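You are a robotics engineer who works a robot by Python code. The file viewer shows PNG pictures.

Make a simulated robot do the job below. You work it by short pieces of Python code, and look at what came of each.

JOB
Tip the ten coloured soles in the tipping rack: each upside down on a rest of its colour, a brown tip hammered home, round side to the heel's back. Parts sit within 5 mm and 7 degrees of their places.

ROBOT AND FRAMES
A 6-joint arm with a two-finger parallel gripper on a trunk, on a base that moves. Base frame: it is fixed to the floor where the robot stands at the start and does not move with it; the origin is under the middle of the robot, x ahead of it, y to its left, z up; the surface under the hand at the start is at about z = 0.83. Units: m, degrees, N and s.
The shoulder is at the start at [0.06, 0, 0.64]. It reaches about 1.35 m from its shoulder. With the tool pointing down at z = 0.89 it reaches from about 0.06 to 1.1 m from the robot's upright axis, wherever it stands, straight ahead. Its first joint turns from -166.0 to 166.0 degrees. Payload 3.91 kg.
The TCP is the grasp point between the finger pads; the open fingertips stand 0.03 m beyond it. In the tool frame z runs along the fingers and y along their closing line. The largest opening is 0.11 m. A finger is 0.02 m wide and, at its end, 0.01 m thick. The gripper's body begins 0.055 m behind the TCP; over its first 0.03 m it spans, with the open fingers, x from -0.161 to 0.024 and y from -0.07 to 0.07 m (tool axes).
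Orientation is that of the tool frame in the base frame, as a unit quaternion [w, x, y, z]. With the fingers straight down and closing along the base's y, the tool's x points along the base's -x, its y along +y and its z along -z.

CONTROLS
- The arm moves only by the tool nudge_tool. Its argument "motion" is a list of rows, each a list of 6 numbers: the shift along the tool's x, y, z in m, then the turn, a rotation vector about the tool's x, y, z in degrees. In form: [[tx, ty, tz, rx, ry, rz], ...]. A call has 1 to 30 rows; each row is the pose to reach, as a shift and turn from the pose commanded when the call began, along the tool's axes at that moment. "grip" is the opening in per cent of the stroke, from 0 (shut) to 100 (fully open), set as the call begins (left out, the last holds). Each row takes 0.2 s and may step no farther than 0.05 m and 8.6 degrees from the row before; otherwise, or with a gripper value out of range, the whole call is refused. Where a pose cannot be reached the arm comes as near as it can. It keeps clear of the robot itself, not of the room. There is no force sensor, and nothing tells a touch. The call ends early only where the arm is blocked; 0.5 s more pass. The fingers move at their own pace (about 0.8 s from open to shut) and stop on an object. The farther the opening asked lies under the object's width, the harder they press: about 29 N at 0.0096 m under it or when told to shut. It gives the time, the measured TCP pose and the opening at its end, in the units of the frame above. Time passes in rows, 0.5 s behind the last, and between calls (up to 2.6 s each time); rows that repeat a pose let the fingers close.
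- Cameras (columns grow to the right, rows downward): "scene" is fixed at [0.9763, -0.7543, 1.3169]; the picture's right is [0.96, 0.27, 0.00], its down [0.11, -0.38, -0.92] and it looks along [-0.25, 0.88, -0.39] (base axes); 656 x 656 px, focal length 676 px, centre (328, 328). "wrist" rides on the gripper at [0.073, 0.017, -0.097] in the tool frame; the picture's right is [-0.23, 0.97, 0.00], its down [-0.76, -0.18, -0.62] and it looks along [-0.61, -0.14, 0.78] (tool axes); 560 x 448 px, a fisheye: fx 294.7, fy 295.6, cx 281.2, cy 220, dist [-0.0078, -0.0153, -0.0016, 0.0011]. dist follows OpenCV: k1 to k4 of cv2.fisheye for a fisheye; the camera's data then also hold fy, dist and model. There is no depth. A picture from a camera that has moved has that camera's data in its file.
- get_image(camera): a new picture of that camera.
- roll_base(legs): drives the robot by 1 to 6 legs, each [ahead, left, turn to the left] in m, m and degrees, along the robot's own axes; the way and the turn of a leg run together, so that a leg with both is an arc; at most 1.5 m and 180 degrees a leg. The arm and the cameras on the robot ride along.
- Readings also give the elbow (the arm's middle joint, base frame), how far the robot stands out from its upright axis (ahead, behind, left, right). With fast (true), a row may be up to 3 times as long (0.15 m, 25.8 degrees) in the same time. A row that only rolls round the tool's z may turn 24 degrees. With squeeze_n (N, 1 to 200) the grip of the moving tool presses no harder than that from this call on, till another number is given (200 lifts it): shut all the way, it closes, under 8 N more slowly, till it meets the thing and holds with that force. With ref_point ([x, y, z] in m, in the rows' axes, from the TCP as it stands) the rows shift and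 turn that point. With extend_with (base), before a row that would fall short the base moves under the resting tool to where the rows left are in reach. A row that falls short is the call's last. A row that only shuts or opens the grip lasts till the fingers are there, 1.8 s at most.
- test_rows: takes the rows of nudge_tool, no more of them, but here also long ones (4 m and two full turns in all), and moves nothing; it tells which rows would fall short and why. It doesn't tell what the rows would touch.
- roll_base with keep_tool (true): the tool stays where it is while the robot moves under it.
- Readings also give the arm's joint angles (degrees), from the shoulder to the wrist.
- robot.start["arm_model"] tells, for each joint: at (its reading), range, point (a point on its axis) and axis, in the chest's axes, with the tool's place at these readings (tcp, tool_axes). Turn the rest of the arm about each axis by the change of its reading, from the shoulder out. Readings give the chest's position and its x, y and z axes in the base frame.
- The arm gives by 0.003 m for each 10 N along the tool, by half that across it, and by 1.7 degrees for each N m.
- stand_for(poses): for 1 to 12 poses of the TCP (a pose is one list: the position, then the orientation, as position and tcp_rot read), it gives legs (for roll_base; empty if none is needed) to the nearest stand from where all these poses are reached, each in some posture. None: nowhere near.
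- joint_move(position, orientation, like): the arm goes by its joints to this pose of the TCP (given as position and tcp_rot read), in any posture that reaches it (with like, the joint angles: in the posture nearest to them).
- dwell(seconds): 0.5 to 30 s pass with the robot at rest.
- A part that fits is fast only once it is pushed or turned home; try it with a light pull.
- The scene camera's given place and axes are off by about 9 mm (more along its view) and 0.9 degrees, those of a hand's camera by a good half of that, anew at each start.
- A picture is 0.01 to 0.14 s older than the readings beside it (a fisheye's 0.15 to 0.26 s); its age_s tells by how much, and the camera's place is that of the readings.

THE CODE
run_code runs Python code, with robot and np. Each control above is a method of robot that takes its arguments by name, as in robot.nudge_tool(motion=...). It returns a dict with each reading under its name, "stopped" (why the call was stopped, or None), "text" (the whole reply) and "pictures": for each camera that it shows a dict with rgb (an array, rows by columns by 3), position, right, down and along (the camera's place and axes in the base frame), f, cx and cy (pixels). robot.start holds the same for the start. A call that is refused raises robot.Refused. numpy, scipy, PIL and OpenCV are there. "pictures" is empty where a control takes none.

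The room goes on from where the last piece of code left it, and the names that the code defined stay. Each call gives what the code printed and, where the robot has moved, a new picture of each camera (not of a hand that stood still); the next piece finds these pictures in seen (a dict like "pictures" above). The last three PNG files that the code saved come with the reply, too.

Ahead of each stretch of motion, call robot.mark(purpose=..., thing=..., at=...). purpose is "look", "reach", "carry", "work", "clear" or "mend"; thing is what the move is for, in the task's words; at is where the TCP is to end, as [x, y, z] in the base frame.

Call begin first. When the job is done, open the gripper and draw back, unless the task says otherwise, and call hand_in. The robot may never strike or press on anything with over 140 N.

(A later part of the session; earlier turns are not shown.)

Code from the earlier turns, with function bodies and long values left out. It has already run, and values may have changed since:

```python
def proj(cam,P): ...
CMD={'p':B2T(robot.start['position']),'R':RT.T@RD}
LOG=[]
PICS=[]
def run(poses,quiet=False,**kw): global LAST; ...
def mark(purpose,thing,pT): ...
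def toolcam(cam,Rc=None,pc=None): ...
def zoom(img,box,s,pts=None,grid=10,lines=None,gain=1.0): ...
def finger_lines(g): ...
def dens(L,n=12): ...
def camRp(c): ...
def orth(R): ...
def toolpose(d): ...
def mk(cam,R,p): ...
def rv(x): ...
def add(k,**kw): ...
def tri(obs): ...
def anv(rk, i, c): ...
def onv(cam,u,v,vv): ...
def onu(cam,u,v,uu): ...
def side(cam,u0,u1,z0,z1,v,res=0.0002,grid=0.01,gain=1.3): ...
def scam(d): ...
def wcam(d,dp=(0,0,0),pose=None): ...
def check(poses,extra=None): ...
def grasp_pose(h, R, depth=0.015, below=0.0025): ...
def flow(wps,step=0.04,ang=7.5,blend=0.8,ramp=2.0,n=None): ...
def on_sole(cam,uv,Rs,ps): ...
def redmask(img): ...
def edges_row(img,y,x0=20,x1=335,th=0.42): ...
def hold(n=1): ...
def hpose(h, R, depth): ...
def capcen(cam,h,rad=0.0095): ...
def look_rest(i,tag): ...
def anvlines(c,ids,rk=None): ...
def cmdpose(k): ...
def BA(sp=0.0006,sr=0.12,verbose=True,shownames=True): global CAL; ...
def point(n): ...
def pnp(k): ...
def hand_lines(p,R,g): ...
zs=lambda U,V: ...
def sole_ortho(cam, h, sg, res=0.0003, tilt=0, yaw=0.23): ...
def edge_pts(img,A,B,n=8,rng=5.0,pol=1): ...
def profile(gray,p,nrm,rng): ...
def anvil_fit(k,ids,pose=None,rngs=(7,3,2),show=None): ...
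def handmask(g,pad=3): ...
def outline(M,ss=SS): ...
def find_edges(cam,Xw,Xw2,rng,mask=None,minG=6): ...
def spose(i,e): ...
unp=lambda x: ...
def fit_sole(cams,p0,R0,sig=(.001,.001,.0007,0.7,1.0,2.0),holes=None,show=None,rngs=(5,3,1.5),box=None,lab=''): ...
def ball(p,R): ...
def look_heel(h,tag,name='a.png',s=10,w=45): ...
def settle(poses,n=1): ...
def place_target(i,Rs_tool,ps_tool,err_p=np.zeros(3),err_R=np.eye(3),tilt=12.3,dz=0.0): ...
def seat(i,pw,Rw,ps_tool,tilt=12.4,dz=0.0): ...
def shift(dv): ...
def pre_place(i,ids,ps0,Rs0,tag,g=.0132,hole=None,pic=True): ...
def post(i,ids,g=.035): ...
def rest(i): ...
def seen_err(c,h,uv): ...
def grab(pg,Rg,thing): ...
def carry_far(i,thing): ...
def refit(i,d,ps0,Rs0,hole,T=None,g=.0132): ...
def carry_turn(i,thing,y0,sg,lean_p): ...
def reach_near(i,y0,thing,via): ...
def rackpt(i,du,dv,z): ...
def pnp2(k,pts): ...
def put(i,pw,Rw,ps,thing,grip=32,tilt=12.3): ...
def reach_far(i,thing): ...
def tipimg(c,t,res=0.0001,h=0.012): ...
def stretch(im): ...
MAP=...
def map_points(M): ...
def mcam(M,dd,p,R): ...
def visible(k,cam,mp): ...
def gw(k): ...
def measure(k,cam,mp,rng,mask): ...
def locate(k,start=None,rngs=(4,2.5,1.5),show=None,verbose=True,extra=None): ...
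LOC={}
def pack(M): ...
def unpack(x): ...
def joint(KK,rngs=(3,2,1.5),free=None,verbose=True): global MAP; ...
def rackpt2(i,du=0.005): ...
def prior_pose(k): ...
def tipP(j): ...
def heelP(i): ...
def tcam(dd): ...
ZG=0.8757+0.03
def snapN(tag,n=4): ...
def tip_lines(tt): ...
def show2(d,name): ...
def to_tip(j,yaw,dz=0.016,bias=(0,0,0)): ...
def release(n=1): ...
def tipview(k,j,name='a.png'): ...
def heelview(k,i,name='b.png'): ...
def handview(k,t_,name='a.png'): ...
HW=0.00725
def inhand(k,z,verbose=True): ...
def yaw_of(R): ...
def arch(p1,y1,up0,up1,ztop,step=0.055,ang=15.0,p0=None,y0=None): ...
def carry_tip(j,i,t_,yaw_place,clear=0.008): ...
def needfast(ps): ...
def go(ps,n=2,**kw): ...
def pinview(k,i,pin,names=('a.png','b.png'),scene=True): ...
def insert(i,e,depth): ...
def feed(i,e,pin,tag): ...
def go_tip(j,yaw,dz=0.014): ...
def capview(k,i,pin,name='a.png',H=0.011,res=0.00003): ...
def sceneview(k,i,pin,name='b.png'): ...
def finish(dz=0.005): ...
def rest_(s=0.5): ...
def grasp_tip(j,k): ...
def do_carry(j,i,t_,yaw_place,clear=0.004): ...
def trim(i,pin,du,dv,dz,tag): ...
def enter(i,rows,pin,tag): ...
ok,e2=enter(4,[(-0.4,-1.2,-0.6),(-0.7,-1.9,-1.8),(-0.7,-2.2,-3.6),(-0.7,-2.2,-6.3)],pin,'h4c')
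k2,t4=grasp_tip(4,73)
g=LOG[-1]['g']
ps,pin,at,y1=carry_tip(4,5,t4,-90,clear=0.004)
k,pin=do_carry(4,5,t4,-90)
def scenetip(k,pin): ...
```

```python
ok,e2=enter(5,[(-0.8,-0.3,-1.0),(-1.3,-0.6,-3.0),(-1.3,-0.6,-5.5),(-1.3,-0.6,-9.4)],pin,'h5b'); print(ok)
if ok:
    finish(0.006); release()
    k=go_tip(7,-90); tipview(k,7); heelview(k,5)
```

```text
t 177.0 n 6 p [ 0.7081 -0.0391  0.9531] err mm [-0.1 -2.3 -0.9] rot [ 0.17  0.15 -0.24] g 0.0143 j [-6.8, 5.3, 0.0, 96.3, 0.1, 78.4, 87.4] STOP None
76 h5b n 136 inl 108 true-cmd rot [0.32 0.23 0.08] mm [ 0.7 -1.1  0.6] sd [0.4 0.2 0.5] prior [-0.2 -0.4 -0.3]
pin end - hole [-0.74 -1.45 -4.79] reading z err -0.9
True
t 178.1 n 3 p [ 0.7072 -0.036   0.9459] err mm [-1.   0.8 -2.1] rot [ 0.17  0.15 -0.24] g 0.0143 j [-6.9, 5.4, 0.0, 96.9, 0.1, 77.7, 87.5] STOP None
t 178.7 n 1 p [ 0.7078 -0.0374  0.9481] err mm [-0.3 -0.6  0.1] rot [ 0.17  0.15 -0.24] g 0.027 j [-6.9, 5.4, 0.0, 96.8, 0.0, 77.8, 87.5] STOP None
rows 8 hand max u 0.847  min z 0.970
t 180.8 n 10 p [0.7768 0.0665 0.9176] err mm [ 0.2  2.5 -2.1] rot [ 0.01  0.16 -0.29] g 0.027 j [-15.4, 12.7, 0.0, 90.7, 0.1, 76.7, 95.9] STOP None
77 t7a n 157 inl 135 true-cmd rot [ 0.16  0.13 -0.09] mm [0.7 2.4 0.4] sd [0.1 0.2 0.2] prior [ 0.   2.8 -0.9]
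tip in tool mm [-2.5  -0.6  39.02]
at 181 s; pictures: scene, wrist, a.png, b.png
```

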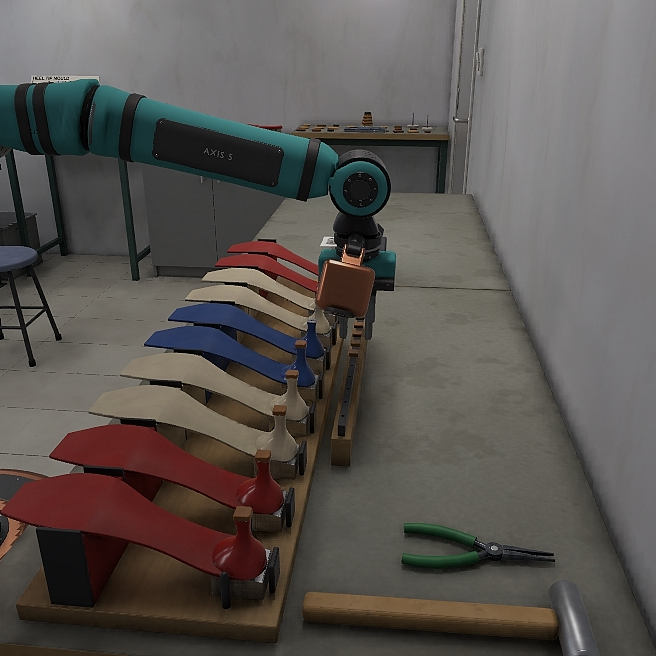

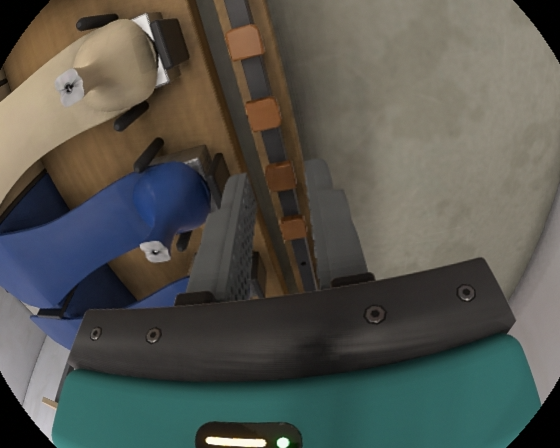

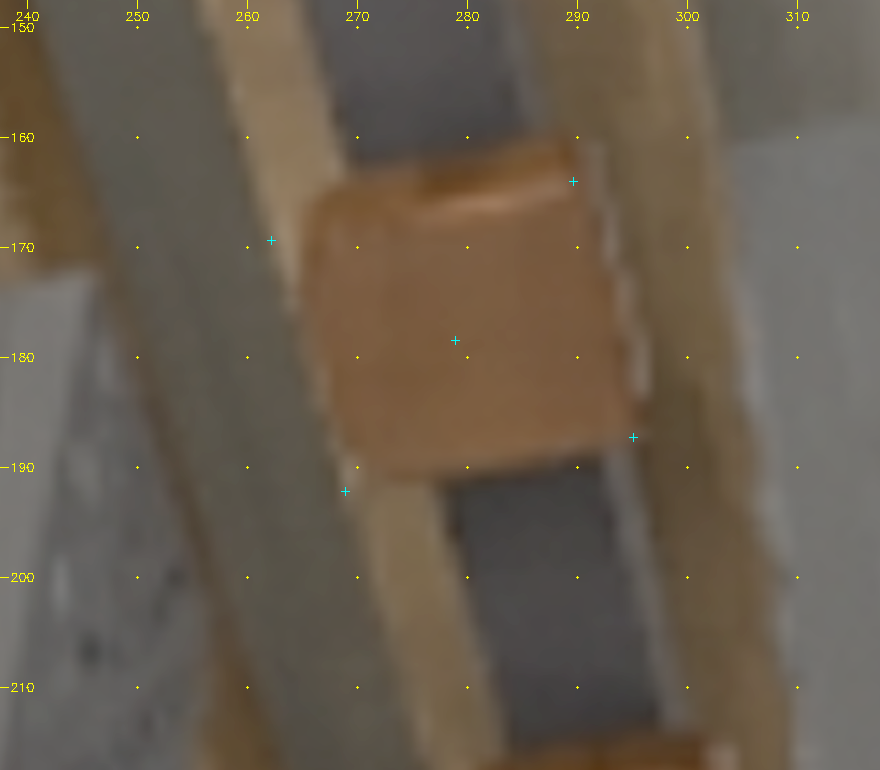

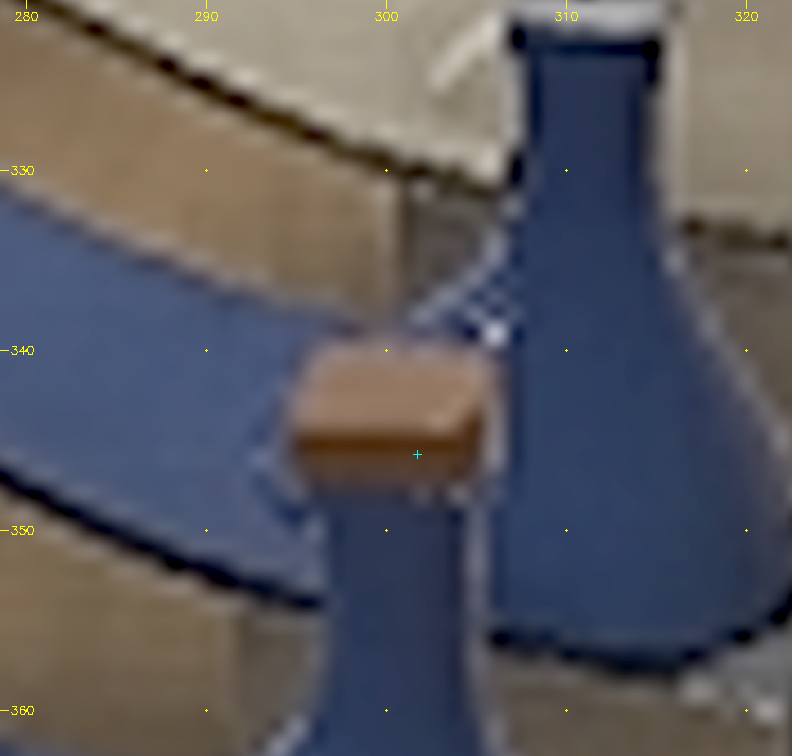

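```python
MAP['soles'][4,0]-=0.001; MAP['soles'][4,1]-=0.0006
k2,t7=grasp_tip(7,77)
g=LOG[-1]['g']; assert 0.0125<g<0.0155 and 0.022<t7[2]<0.027
k,pin=do_carry(7,6,t7,90)
handview(k,t7,'c.png')
scenetip(k,pin)
```

```text
move mm [ -0.27  -0.72 -13.88]
t 181.7 n 4 p [0.7766 0.0652 0.9047] err mm [ 0.3  1.9 -1.1] rot [ 0.01  0.16 -0.29] g 0.027 j [-15.3, 12.9, 0.0, 91.7, 0.1, 75.4, 95.9] STOP None
t 182.4 n 1 p [0.7766 0.0656 0.9045] err mm [ 0.2  2.3 -1.3] rot [ 0.1   0.24 -0.29] g 0.0138 j [-15.4, 12.9, 0.0, 91.7, 0.0, 75.4, 96.0] STOP None
78 t7g n 103 inl 77 true-cmd rot [ 0.1  -0.14 -0.07] mm [1.1 2.8 1.2] sd [0.1 0.2 0.3] prior [ 0.1  2.6 -0.4]
tip top in tool mm [-2.17 -0.86 25.94]
edges x mm [-2.3 -3.2]
t 185.8 n 16 p [0.7086 0.0549 0.9641] err mm [-1.1  0.  -1.2] rot [-0.09 -0.07 -0.33] g 0.0138 j [-15.1, 5.5, 0.0, 94.8, -0.1, 79.4, -83.8] STOP None
t 186.3 err [-1.1  0.3 -1.6] [-15.2, 5.6, 0.0, 94.8, -0.1, 79.4, -83.7]
79 h6a n 135 inl 111 true-cmd rot [ 0.1   0.09 -0.09] mm [-0.   0.7  0. ] sd [0.4 0.2 0.3] prior [-0.2  1.  -0.5]
pin end - map hole mm [-0.11  0.8   4.03]
scene hole, pin [[311.3, 320.2], [311.3, 317.5]]
pred rows far-top, near-top, near-bottom, pin end [303.68 307.13 310.24 317.5 ] col [311.8 310.5 310.5 311.3]
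px per mm u,v,z [[0.65, 0.03], [0.09, -0.25], [-0.01, -0.61]]
300 [137 126 109] [103 132 129 136 125 120 117]
301 [134 124 107] [133 133 126 109 109 123 121]
302 [135 125 109] [102 137 116 141 119 122 158]
303 [170 162 149] [159 134 137 143 189 198 148]
304 [3 0 0] [3 1 1 0 1 1 1]
305 [21 16 13] [14 17 15 19 18 18 17]
306 [24 17 14] [14 19 20 18 20 19 19]
307 [26 15  9] [12 20 14 16 22 18 20]
308 [34 21 12] [19 21 23 27 22 23 14]
309 [30 17  8] [10 14 20 26 21 20 18]
310 [42 30 21] [52 37 28 16 27 28  7]
311 [73 63 54] [87 70 59 58 62 45 25]
312 [70 60 52] [80 59 57 54 53 61 53]
313 [68 58 49] [71 60 57 54 55 53 88]
314 [73 64 54] [ 72  59  53  57  58  84 109]
315 [72 62 53] [73 58 50 52 61 81 94]
316 [77 66 56] [ 52  39  80 103  54  71  82]
317 [99 88 77] [ 91  82 111 100  57  88 111]
318 [108 100  92] [ 95 100 109  91 112  94  92]
319 [69 64 60] [88 54 65 52 63 62 61]
320 [50 48 48] [78 46 86 50  0 33 47]
321 [83 83 86] [87 85 83 80 84 88 88]
322 [44 47 57] [25 42 33 53 65 78 79]
323 [12 16 32] [19 22 24 20 19 17 14]
324 [24 30 47] [61 23 29 30 30 28 26]
at 186 s; pictures: scene, wrist, a.png, b.png, c.png
```

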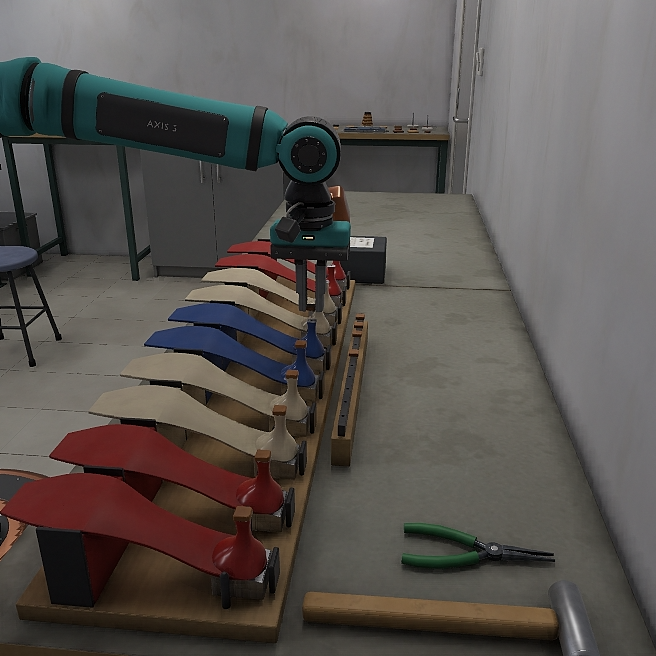

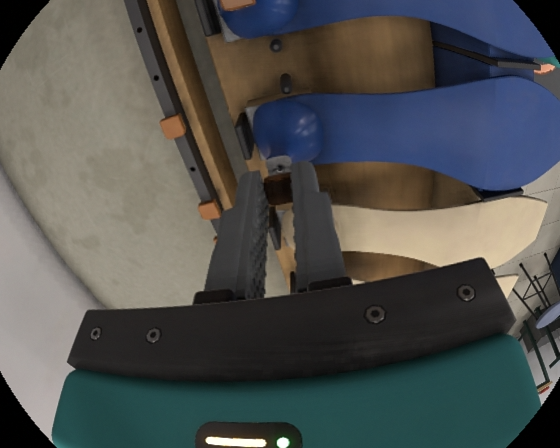

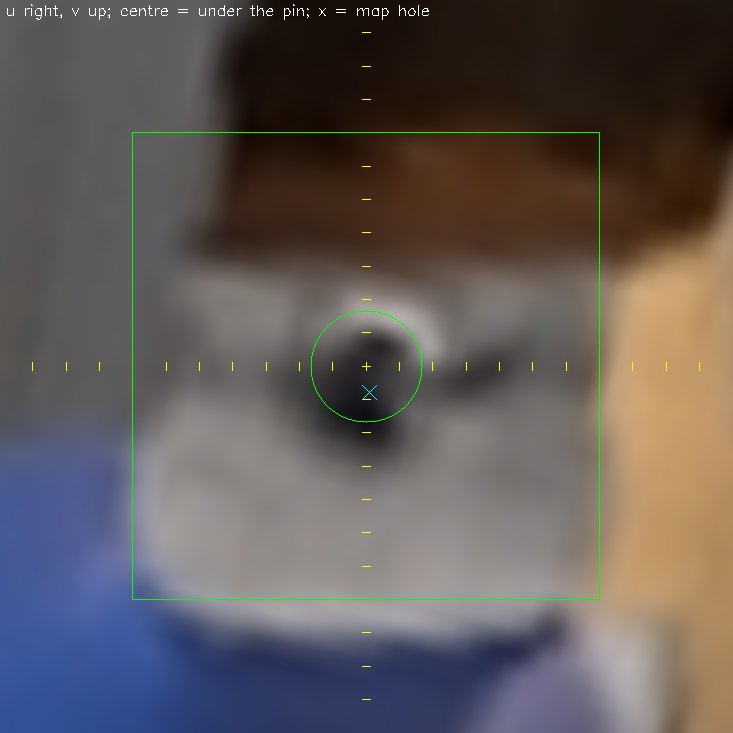

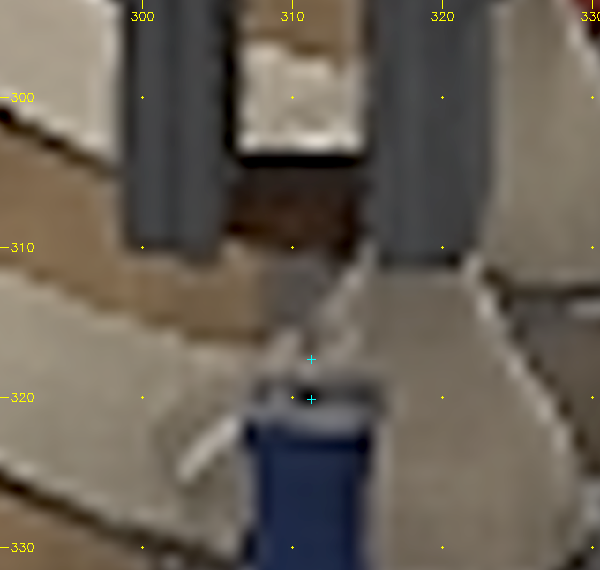

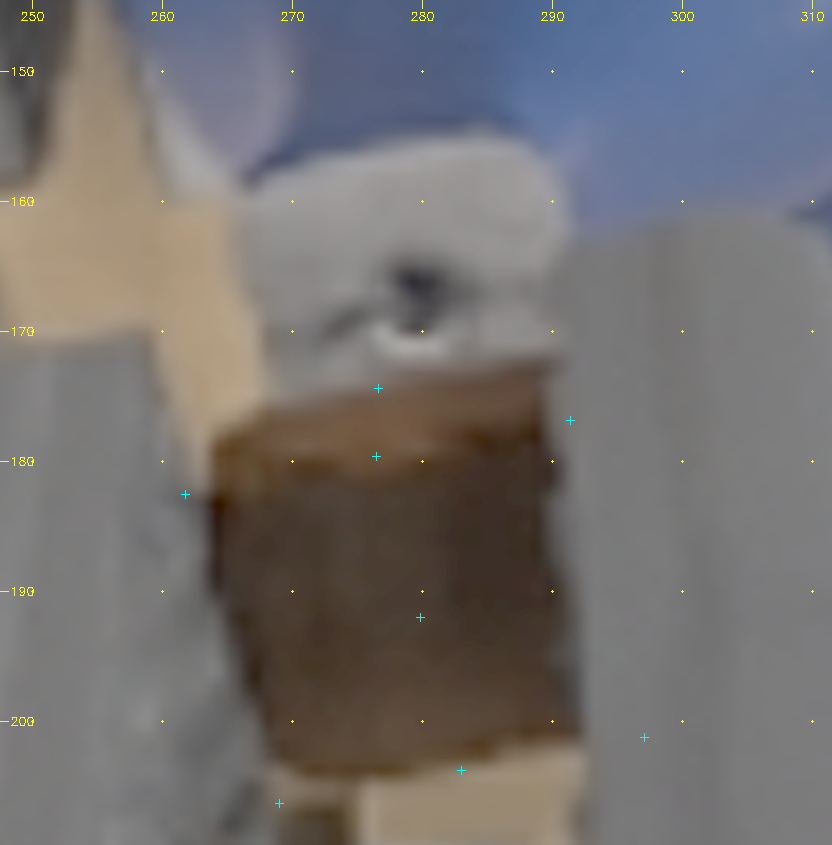

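```python
ok,e2=enter(6,[(0,-0.3,-1.0),(0,-0.55,-2.8),(0,-0.55,-5.0),(0,-0.55,-8.5)],pin,'h6b'); print(ok)
if ok:
    finish(0.006); release()
    k=go_tip(6,90); tipview(k,6); heelview(k,6)
```

```text
t 187.5 n 6 p [0.7111 0.0549 0.9595] err mm [1.3 0.6 2.7] rot [ 0.07 -0.09  0.16] g 0.0138 j [-15.0, 5.7, 0.0, 95.3, 0.0, 78.8, -84.4] STOP None
80 h6b n 135 inl 114 true-cmd rot [0.26 0.03 0.39] mm [ 0.8 -0.   2.6] sd [0.4 0.2 0.3] prior [1.1 0.8 2.4]
pin end - hole [ 0.77 -0.35 -1.87] reading z err 2.7
pin end - map hole mm [ 0.77 -0.35 -1.87]
scene hole, pin [[311.3, 320.2], [311.8, 321.4]]
False
at 188 s; pictures: scene, wrist, a.png, b.png
```

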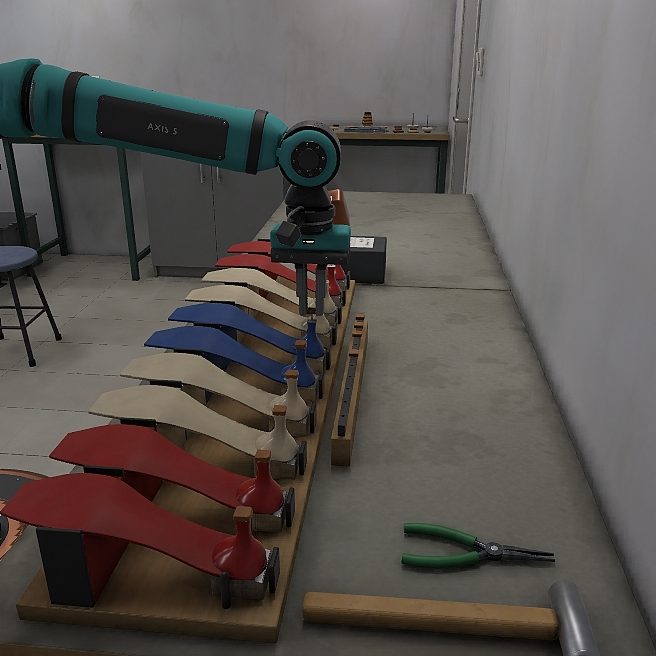

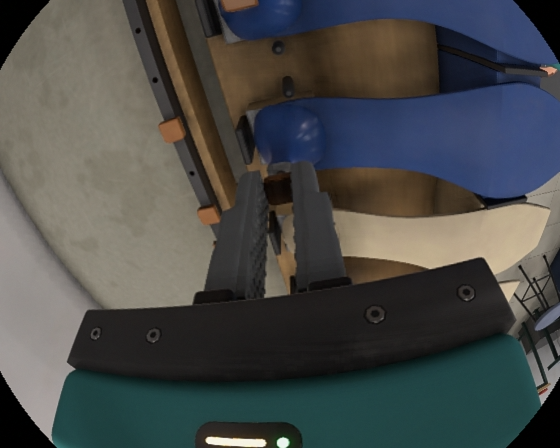

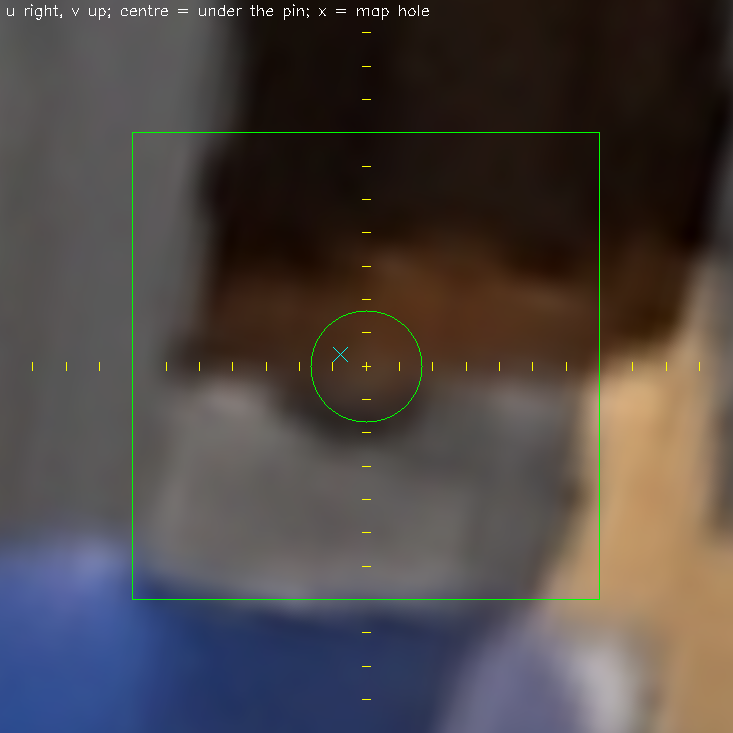

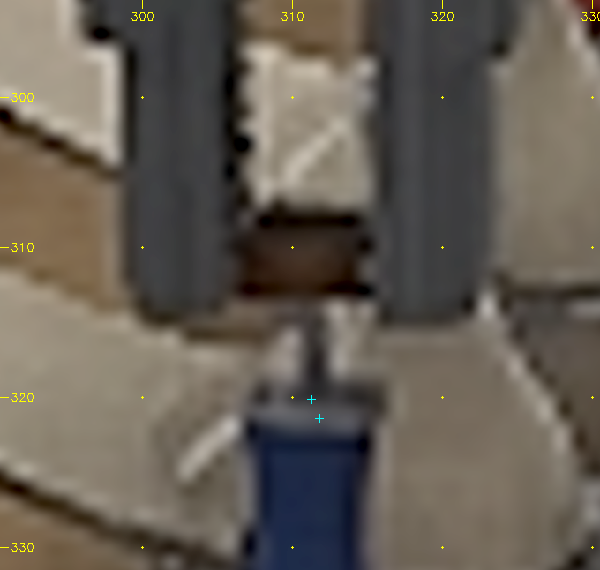

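```python
def wiggle(i,du,dv,pin,tag):
    p0=CMD['p'].copy(); R0=CMD['R'].copy()
    rows=[(du*0.6,dv*0.6,1.8),(du,dv,1.2),(du,dv,0)]
    ps=[(p0+np.array(r_)*1e-3,R0) for r_ in rows]
    mark('mend','brown tip',ps[-1][0])
    run(settle(ps,2))
    snapN(tag,2); k=len(PICS)-1
    res=locate(k); LOC[k]=res[:2]; pt,Rt=LOC[k]
    e2=pt+Rt@pin-heelP(i); rz=LOG[-1]['p'][2]-LOG[-1]['cp'][2]
    print('pin end - hole',np.round(e2*1e3,2),'reading z err',round(rz*1e3,1))
    ok=e2[2]<-0.003 and rz<0.0015
    if not ok: capview(k,i,pin); sceneview(k,i,pin)
    return ok,e2
ok,e2=wiggle(6,-0.9,0.1,pin,'h6c'); print(ok)
if ok:
    finish(0.0055); release()
    k=go_tip(6,90); tipview(k,6); heelview(k,6)
```

```text
t 188.6 n 5 p [0.7092 0.0563 0.9555] err mm [ 0.3  1.9 -1.3] rot [-0.15  0.17  0.16] g 0.0138 j [-15.2, 5.6, 0.0, 95.7, -0.2, 78.6, -84.2] STOP None
81 h6c n 132 inl 105 true-cmd rot [0.   0.23 0.35] mm [0.4 1.  0.1] sd [0.4 0.2 0.4] prior [ 0.9  1.8 -0.5]
pin end - hole [-0.74  0.53 -4.42] reading z err -1.3
True
t 189.6 n 3 p [0.7083 0.0558 0.9492] err mm [-0.6  1.3 -2.1] rot [-0.15  0.17  0.16] g 0.0138 j [-15.1, 5.7, 0.0, 96.2, -0.2, 78.0, -84.2] STOP None
t 190.1 n 1 p [0.7099 0.0559 0.9506] err mm [ 1.   1.5 -0.7] rot [-0.24  0.1   0.16] g 0.0267 j [-15.1, 5.7, 0.0, 96.1, -0.2, 78.1, -84.2] STOP None
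rows 7 hand max u 0.847  min z 0.970
t 192.0 n 9 p [0.7792 0.0288 0.9185] err mm [ 2.4  0.6 -1.2] rot [-0.24  0.1  -0.22] g 0.0267 j [-12.4, 12.5, 0.0, 90.9, -0.2, 76.5, -86.9] STOP None
82 t6a n 102 inl 75 true-cmd rot [-0.08  0.23 -0.13] mm [ 1.9  0.4 -0.2] sd [0.1 0.2 0.4] prior [ 2.1  0.8 -0.4]
tip in tool mm [ 0.34  1.79 38.48]
at 192 s; pictures: scene, wrist, a.png, b.png
```

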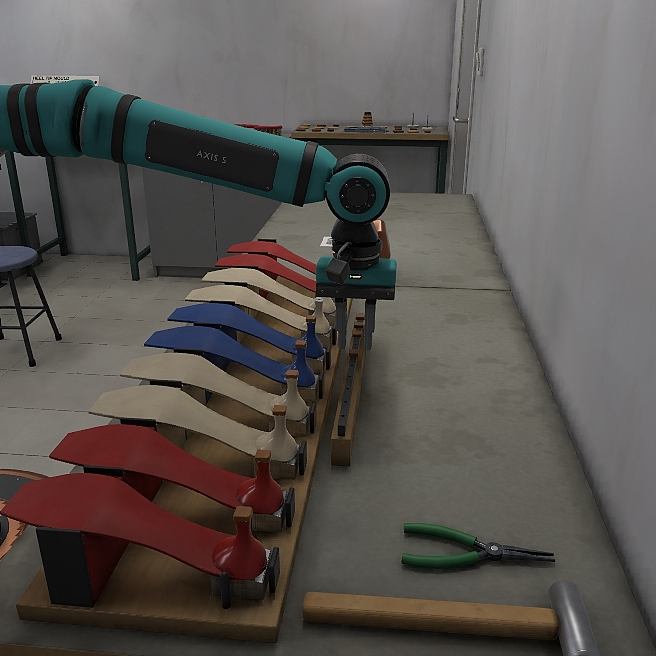

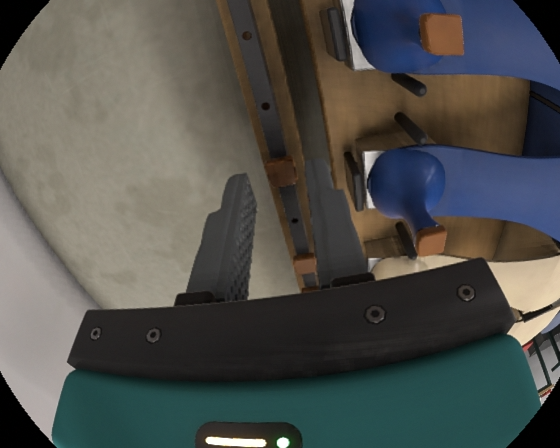

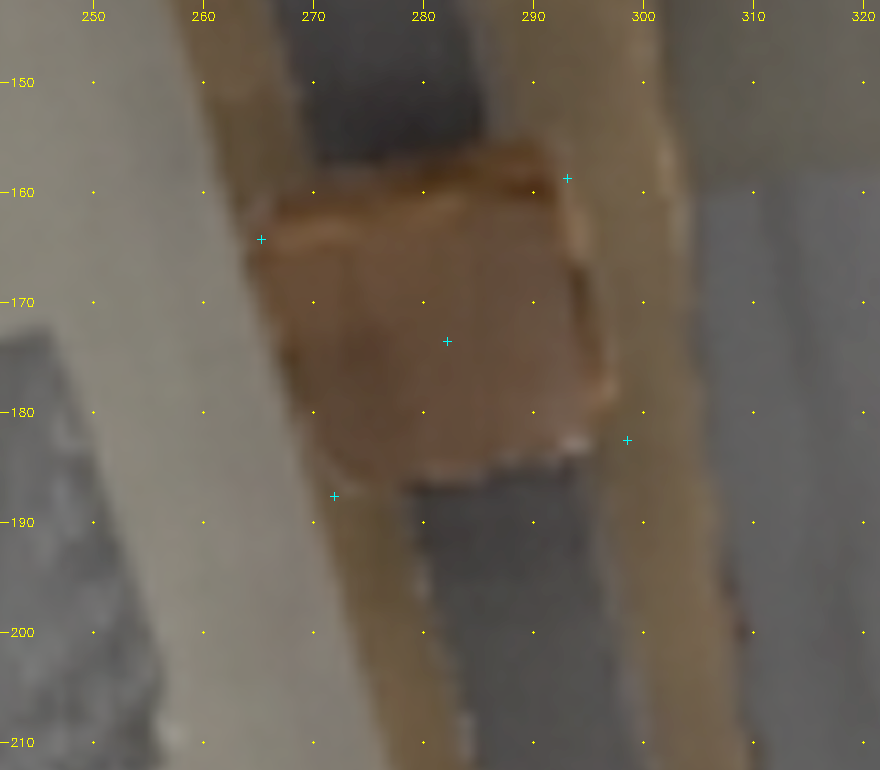

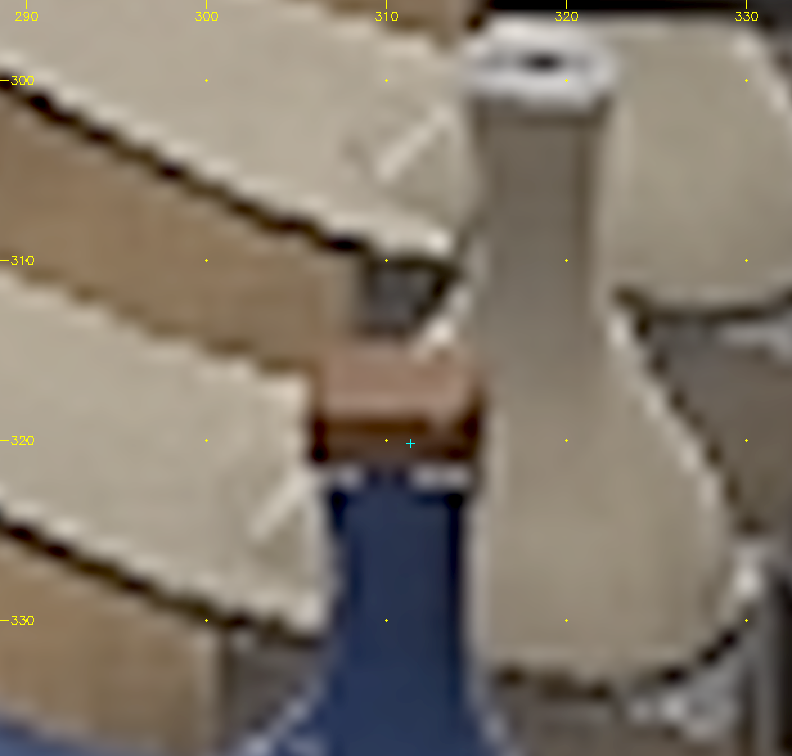

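```python
def grasp_tip(j,k):
    pt,Rt=LOC[k]; t=tipP(j)
    p0=CMD['p'].copy(); R0=CMD['R'].copy()
    err=pt-p0
    want=np.array([t[0],t[1],ZG])
    cmd=want-np.array([0.65*err[0]+0.0002,0.4*err[1],0.5*err[2]-0.0002])
    dlt=cmd-p0
    print('move mm',np.round(dlt*1e3,2)); assert np.abs(dlt[:2]).max()<0.004
    ps=[(p0+dlt*0.35,R0),(p0+dlt*0.8,R0),(p0+dlt,R0)]
    mark('reach','brown tip',want)
    run(settle(ps,1))
    run(hold(1),grip=0)
    snapN('t%dg'%j,3)
    k2=len(PICS)-1
    res=locate(k2); LOC[k2]=res[:2]
    pt,Rt=LOC[k2]
    t_=Rt.T@(t-pt); print('tip top in tool mm',np.round(t_*1e3,2))
    x=inhand(k2,t_[2])
    t_[0]=0.5*(x+t_[0])-0.0001; t_[1]=-0.0001
    g=LOG[-1]['g']; assert 0.0125<g<0.0155 and 0.022<t_[2]<0.027
    return k2,t_
k2,t6=grasp_tip(6,82)
k,pin=do_carry(6,7,t6,0)
handview(k,t6,'c.png')
```

```text
move mm [ -1.46  -0.16 -13.7 ]
t 193.1 n 4 p [0.7756 0.0273 0.9044] err mm [ 0.3 -0.6 -1.6] rot [-0.24  0.1  -0.22] g 0.0267 j [-12.4, 12.4, 0.0, 92.4, -0.2, 75.1, -86.9] STOP None
t 193.6 n 1 p [0.7763 0.0276 0.9059] err mm [ 0.9 -0.3 -0.1] rot [-0.24  0.1  -0.22] g 0.0138 j [-12.5, 12.4, 0.0, 92.3, -0.2, 75.1, -86.9] STOP None
83 t6g n 60 inl 50 true-cmd rot [ 0.03  0.09 -0.13] mm [1.3 0.3 0.5] sd [0.2 0.2 0.6] prior [1.1 0.7 0.5]
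tip top in tool mm [ 0.19 -0.16 25.44]
edges x mm [0.6 0.6]
t 196.3 n 11 p [0.7094 0.1479 0.9639] err mm [-0.6  0.6 -0.9] rot [0.35 0.09 0.09] g 0.0137 j [-22.9, 6.9, 0.0, 93.2, 0.3, 79.8, 12.6] STOP None
t 196.8 err [-0.5  0.5 -0.9] [-22.9, 7.0, 0.0, 93.1, 0.3, 79.8, 12.6]
84 h7a n 145 inl 135 true-cmd rot [0.49 0.26 0.28] mm [-0.8 -0.1  0.5] sd [0.4 0.1 0.2] prior [-0.6  0.3  0.3]
pin end - map hole mm [-0.96  0.25  4.53]
scene hole, pin [[318.6, 299.4], [318.1, 296.8]]
at 197 s; pictures: scene, wrist, a.png, b.png, c.png
```

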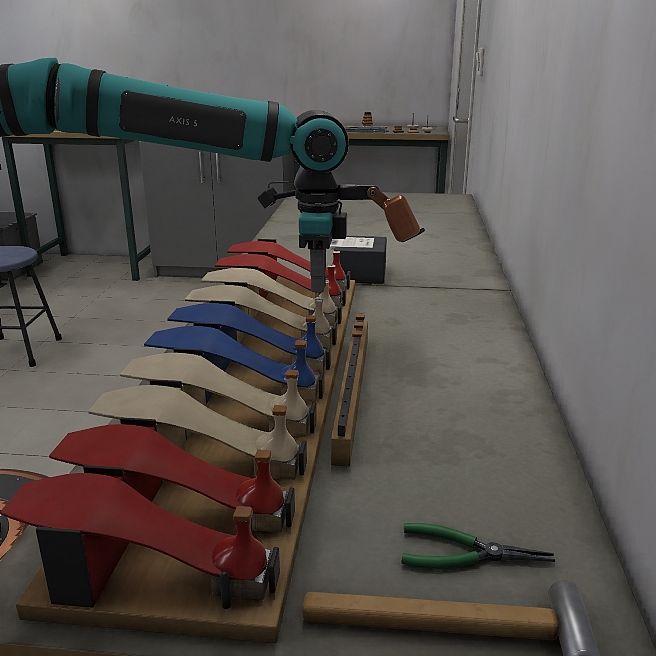

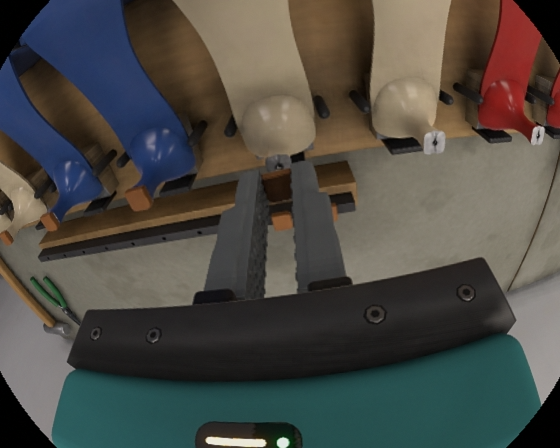

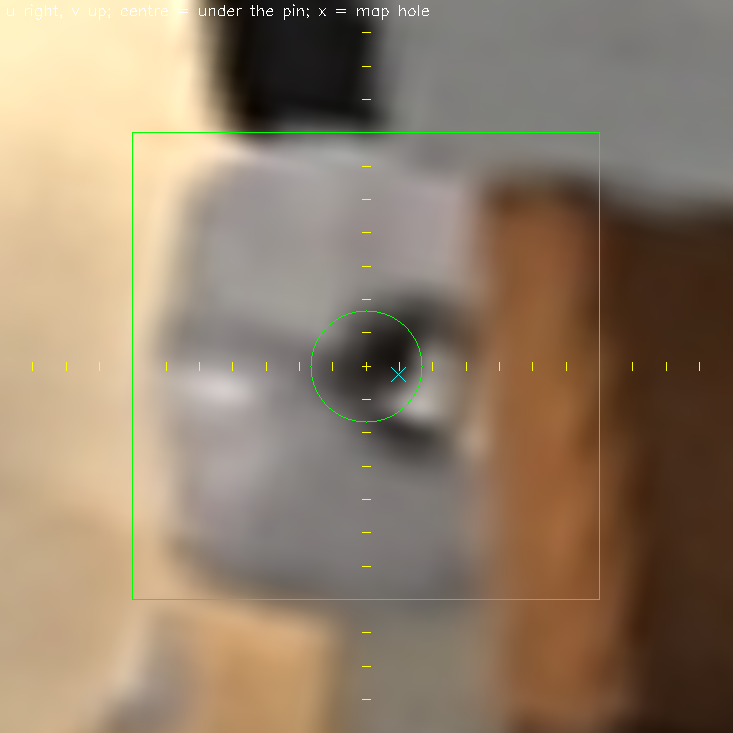

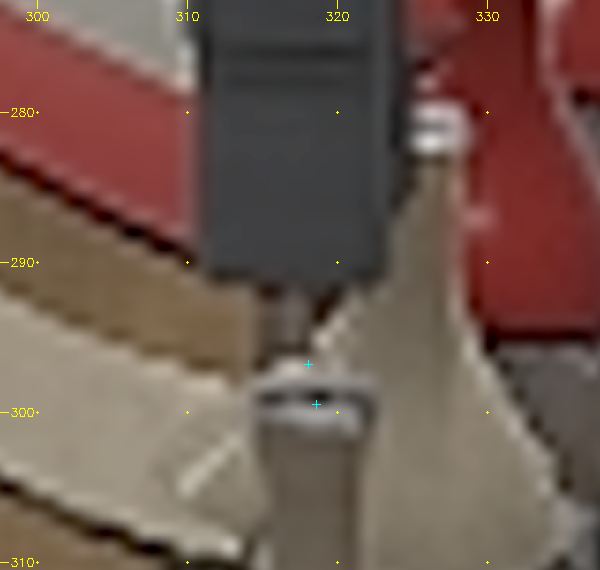

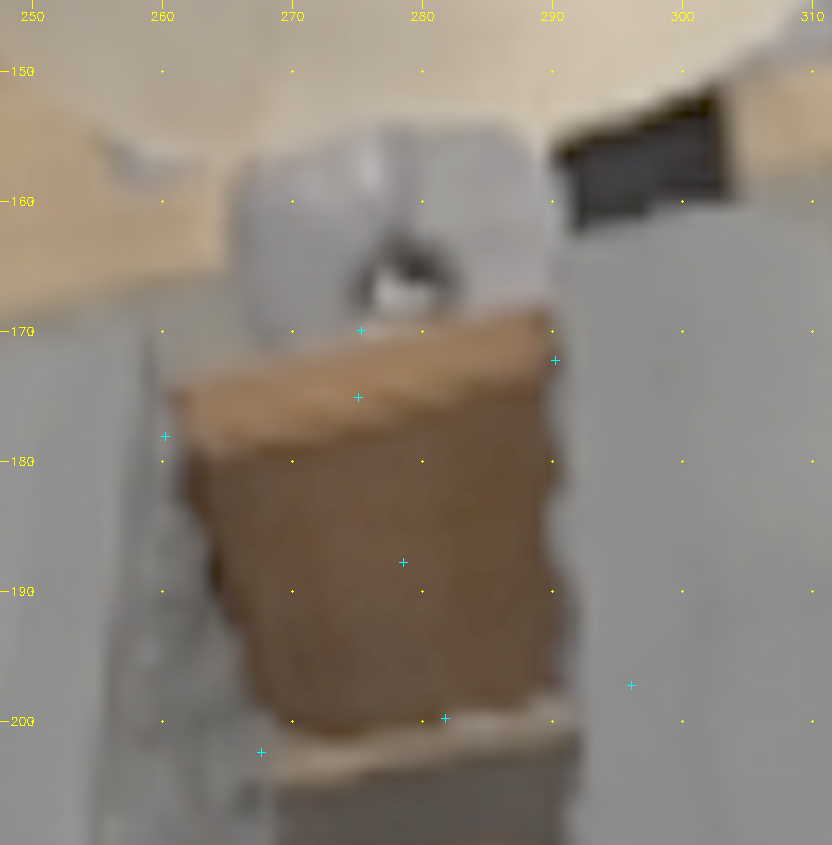

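```python
ok,e2=enter(7,[(0.1,-0.1,-1.2),(0.2,-0.2,-3.2),(0.1,-0.2,-5.5),(0.0,-0.2,-9.0)],pin,'h7b'); print(ok)
if ok:
    finish(0.006); release()
    k=go_tip(8,90); tipview(k,8); heelview(k,7)
```

```text
t 198.0 n 6 p [0.7104 0.1477 0.9555] err mm [ 0.5  0.6 -0.3] rot [0.24 0.1  0.21] g 0.0137 j [-22.9, 7.2, 0.0, 93.8, 0.3, 78.9, 12.6] STOP None
85 h7b n 138 inl 127 true-cmd rot [0.47 0.19 0.27] mm [0.2 0.9 1.2] sd [0.4 0.1 0.2] prior [-0.1  0.8  0.6]
pin end - hole [ 0.02  1.03 -3.84] reading z err -0.3
True
t 198.9 n 3 p [0.7094 0.1469 0.9497] err mm [-0.6 -0.3 -0.1] rot [0.24 0.1  0.21] g 0.0137 j [-22.9, 7.2, 0.0, 94.4, 0.3, 78.3, 12.6] STOP None
t 199.5 n 1 p [0.7098 0.147  0.9497] err mm [-0.1 -0.1 -0.1] rot [0.13 0.22 0.21] g 0.0257 j [-22.9, 7.2, 0.0, 94.3, 0.2, 78.4, 12.6] STOP None
rows 10 hand max u 0.907  min z 0.970
t 202.0 n 12 p [0.7763 0.1003 0.9191] err mm [-0.2  0.3 -0.6] rot [-0.16  0.01  0.03] g 0.0257 j [-18.2, 12.9, 0.0, 90.3, -0.2, 76.5, -81.3] STOP None
86 t8a n 113 inl 95 true-cmd rot [-0.03  0.05 -0.02] mm [-0.7  0.7 -1.2] sd [0.1 0.2 0.3] prior [ 0.4  0.7 -0.7]
tip in tool mm [ 0.63 -0.77 37.47]
at 202 s; pictures: scene, wrist, a.png, b.png
```

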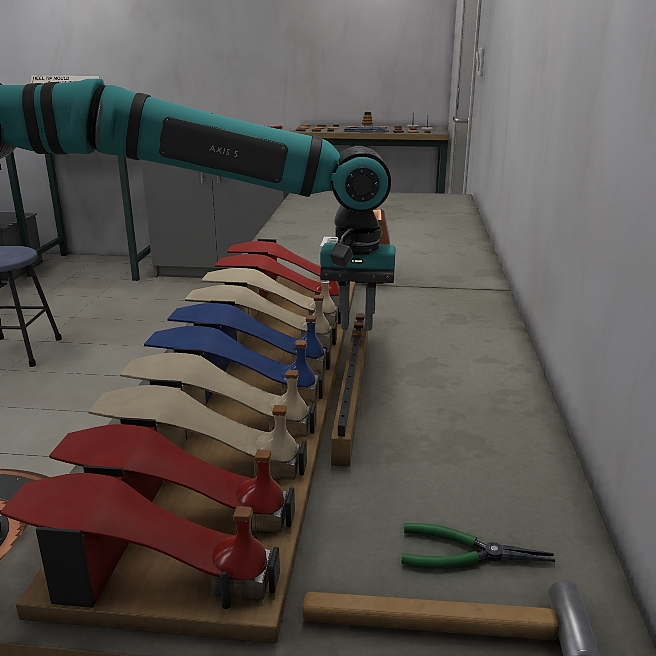

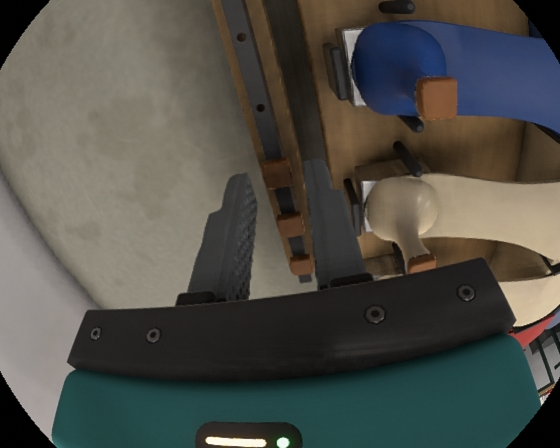

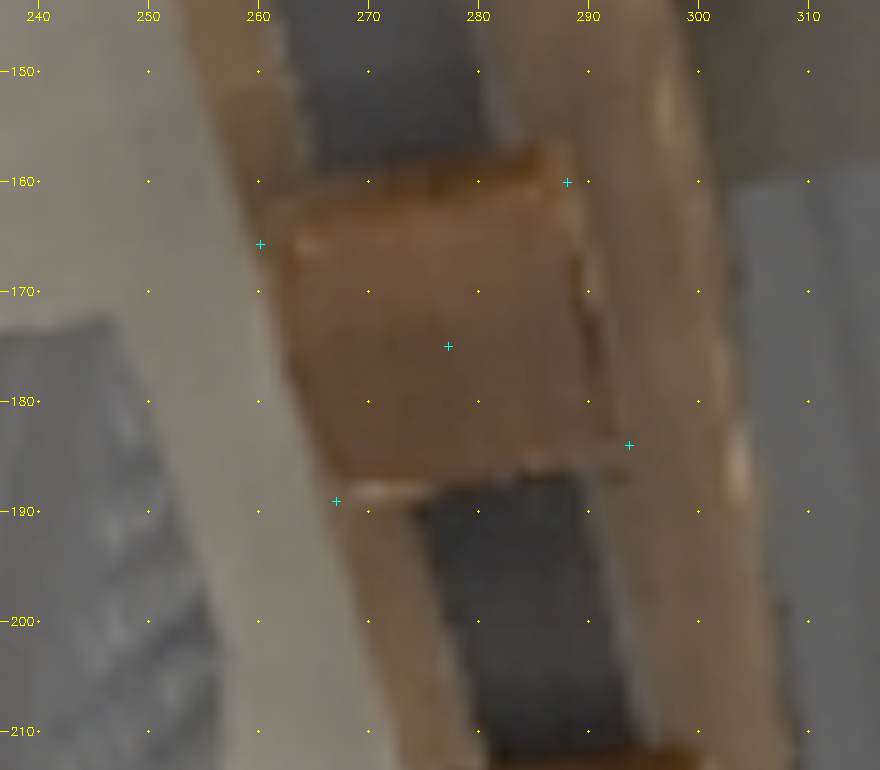

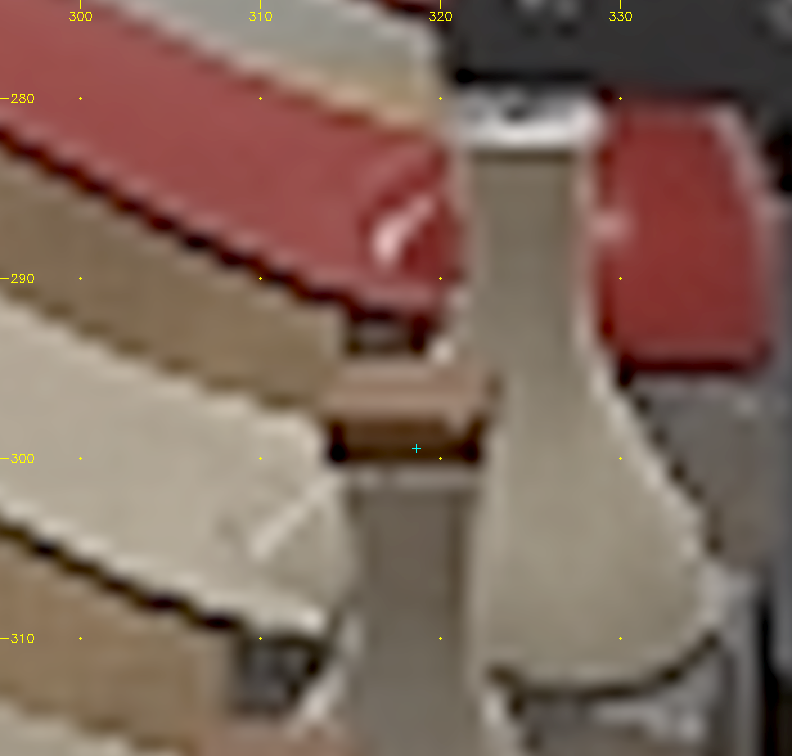

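```python
k2,t8=grasp_tip(8,86)
k,pin=do_carry(8,8,t8,90)
handview(k,t8,'c.png')
```

```text
move mm [  0.28  -0.26 -13.2 ]
t 203.0 n 4 p [0.7783 0.1012 0.9053] err mm [ 1.5  1.4 -1.2] rot [-0.16  0.01 -0.13] g 0.0257 j [-18.2, 13.2, 0.0, 91.3, -0.2, 75.3, -81.2] STOP None
t 203.5 n 1 p [0.7783 0.1009 0.9053] err mm [ 1.5  1.1 -1.2] rot [-0.24  0.1  -0.13] g 0.0138 j [-18.2, 13.3, 0.0, 91.2, -0.2, 75.4, -81.3] STOP None
87 t8g n 67 inl 60 true-cmd rot [-0.09 -0.07 -0.02] mm [ 0.2  1.7 -0.4] sd [0.1 0.2 0.4] prior [ 1.8  1.5 -0.6]
tip top in tool mm [ 1.39  0.51 25.08]
edges x mm [1.4 1.8]
t 205.8 n 10 p [0.7089 0.2424 0.9627] err mm [ 0.6  1.5 -1.8] rot [-0.07  0.09  0.01] g 0.0138 j [-30.6, 9.7, 0.0, 89.9, 0.0, 80.3, -68.4] STOP None
t 206.3 err [ 0.6  1.5 -1.8] [-30.6, 9.7, 0.0, 89.9, 0.0, 80.3, -68.4]
88 h8a n 115 inl 99 true-cmd rot [ 0.27 -0.    0.1 ] mm [-0.3  0.9  0.1] sd [0.4 0.2 0.3] prior [ 0.9  1.8 -1.1]
pin end - map hole mm [-0.3   1.13  4.09]
scene hole, pin [[324.5, 281.1], [324.4, 278.7]]
at 206 s; pictures: scene, wrist, a.png, b.png, c.png
```

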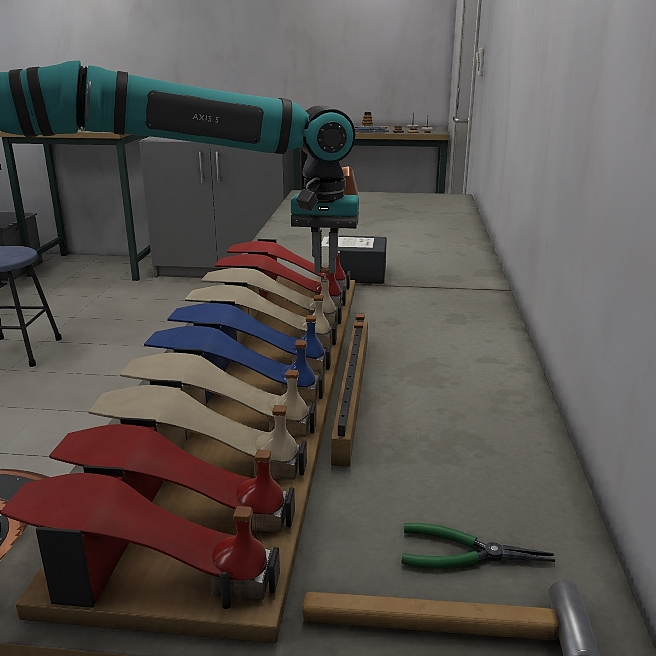

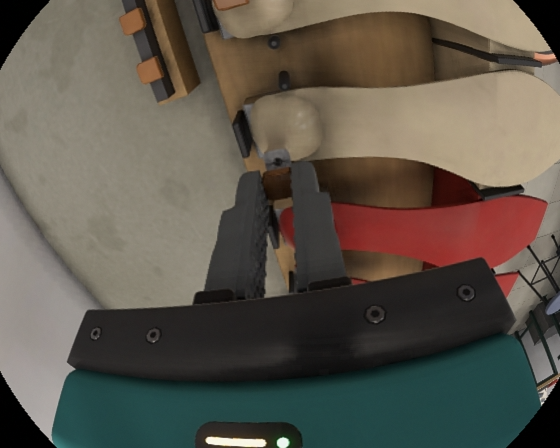

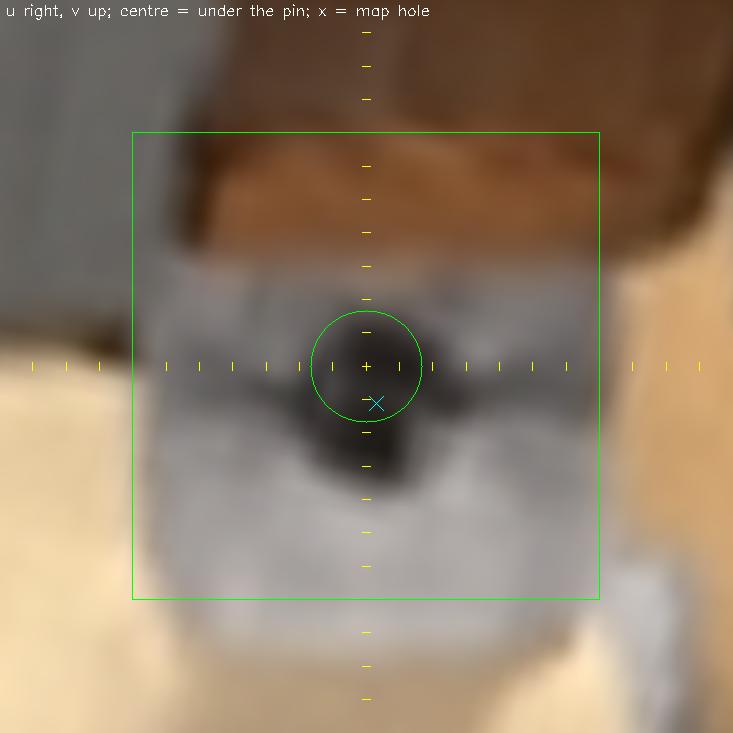

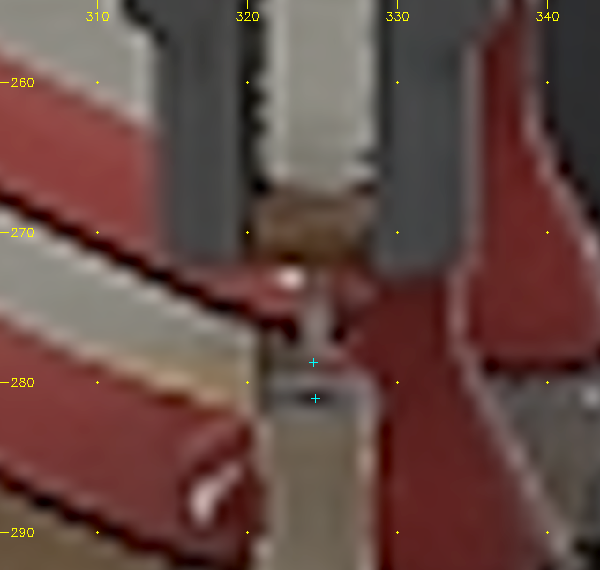

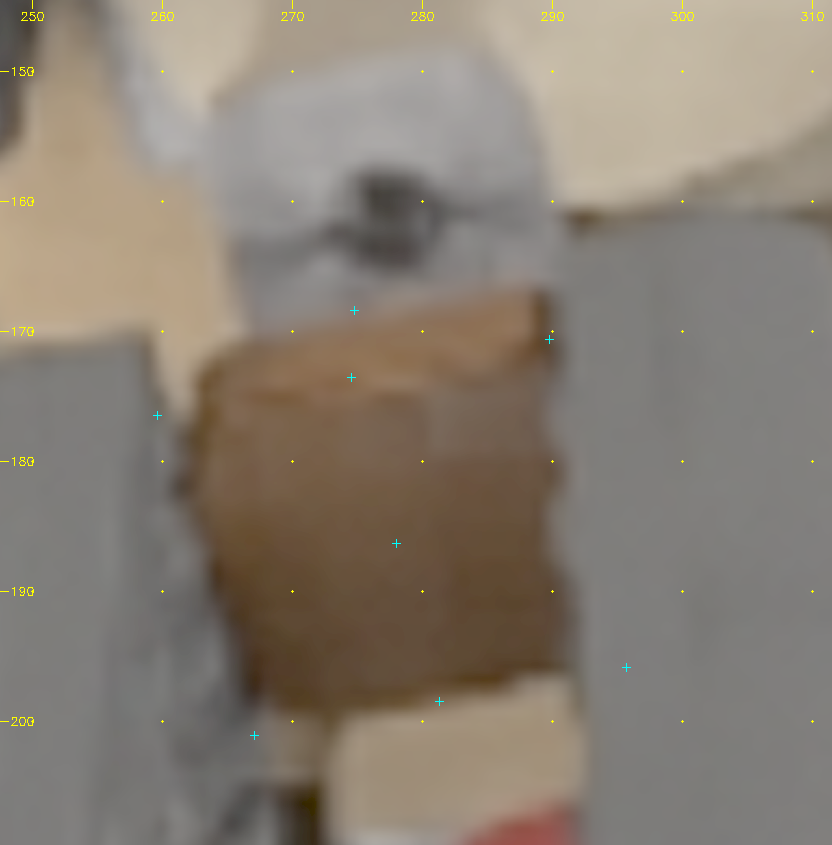

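```python
ok,e2=enter(8,[(0,-0.5,-1.0),(-0.1,-0.8,-2.8),(-0.1,-0.85,-5.0),(-0.1,-0.9,-8.6)],pin,'h8b'); print(ok)
if ok:
    finish(0.006); release()
    k=go_tip(9,90); tipview(k,9); heelview(k,8)
```

```text
t 207.9 n 6 p [0.7083 0.2402 0.9541] err mm [ 0.2  0.2 -1.8] rot [0.   0.   0.01] g 0.0138 j [-30.4, 9.6, 0.0, 90.8, 0.0, 79.3, -68.5] STOP None
89 h8b n 109 inl 89 true-cmd rot [0.1  0.08 0.14] mm [-0.3  0.1 -0.8] sd [0.4 0.2 0.3] prior [ 1.2  1.2 -0.8]
pin end - hole [-0.44 -0.71 -5.4 ] reading z err -1.8
True
t 208.7 n 3 p [0.709  0.2401 0.9479] err mm [ 0.8  0.1 -2. ] rot [-0.07  0.09  0.01] g 0.0138 j [-30.4, 9.8, 0.0, 91.4, 0.0, 78.7, -68.5] STOP None
t 209.3 n 1 p [0.7092 0.24   0.9475] err mm [ 1.  -0.1 -2.4] rot [-0.07  0.09  0.01] g 0.0269 j [-30.4, 9.8, 0.0, 91.4, 0.0, 78.8, -68.5] STOP None
rows 8 hand max u 0.846  min z 0.970
t 211.5 n 10 p [0.7744 0.1363 0.9189] err mm [-1.9  0.2 -0.8] rot [ 0.11  0.4  -0.13] g 0.0269 j [-20.8, 13.5, 0.0, 89.4, 0.1, 77.1, -78.7] STOP None
90 t9a n 93 inl 77 true-cmd rot [ 0.33  0.25 -0.07] mm [-0.5  0.5 -0.6] sd [0.1 0.2 0.4] prior [-0.4  0.7  0.1]
tip in tool mm [ 0.68 -0.61 38.04]
at 212 s; pictures: scene, wrist, a.png, b.png
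```

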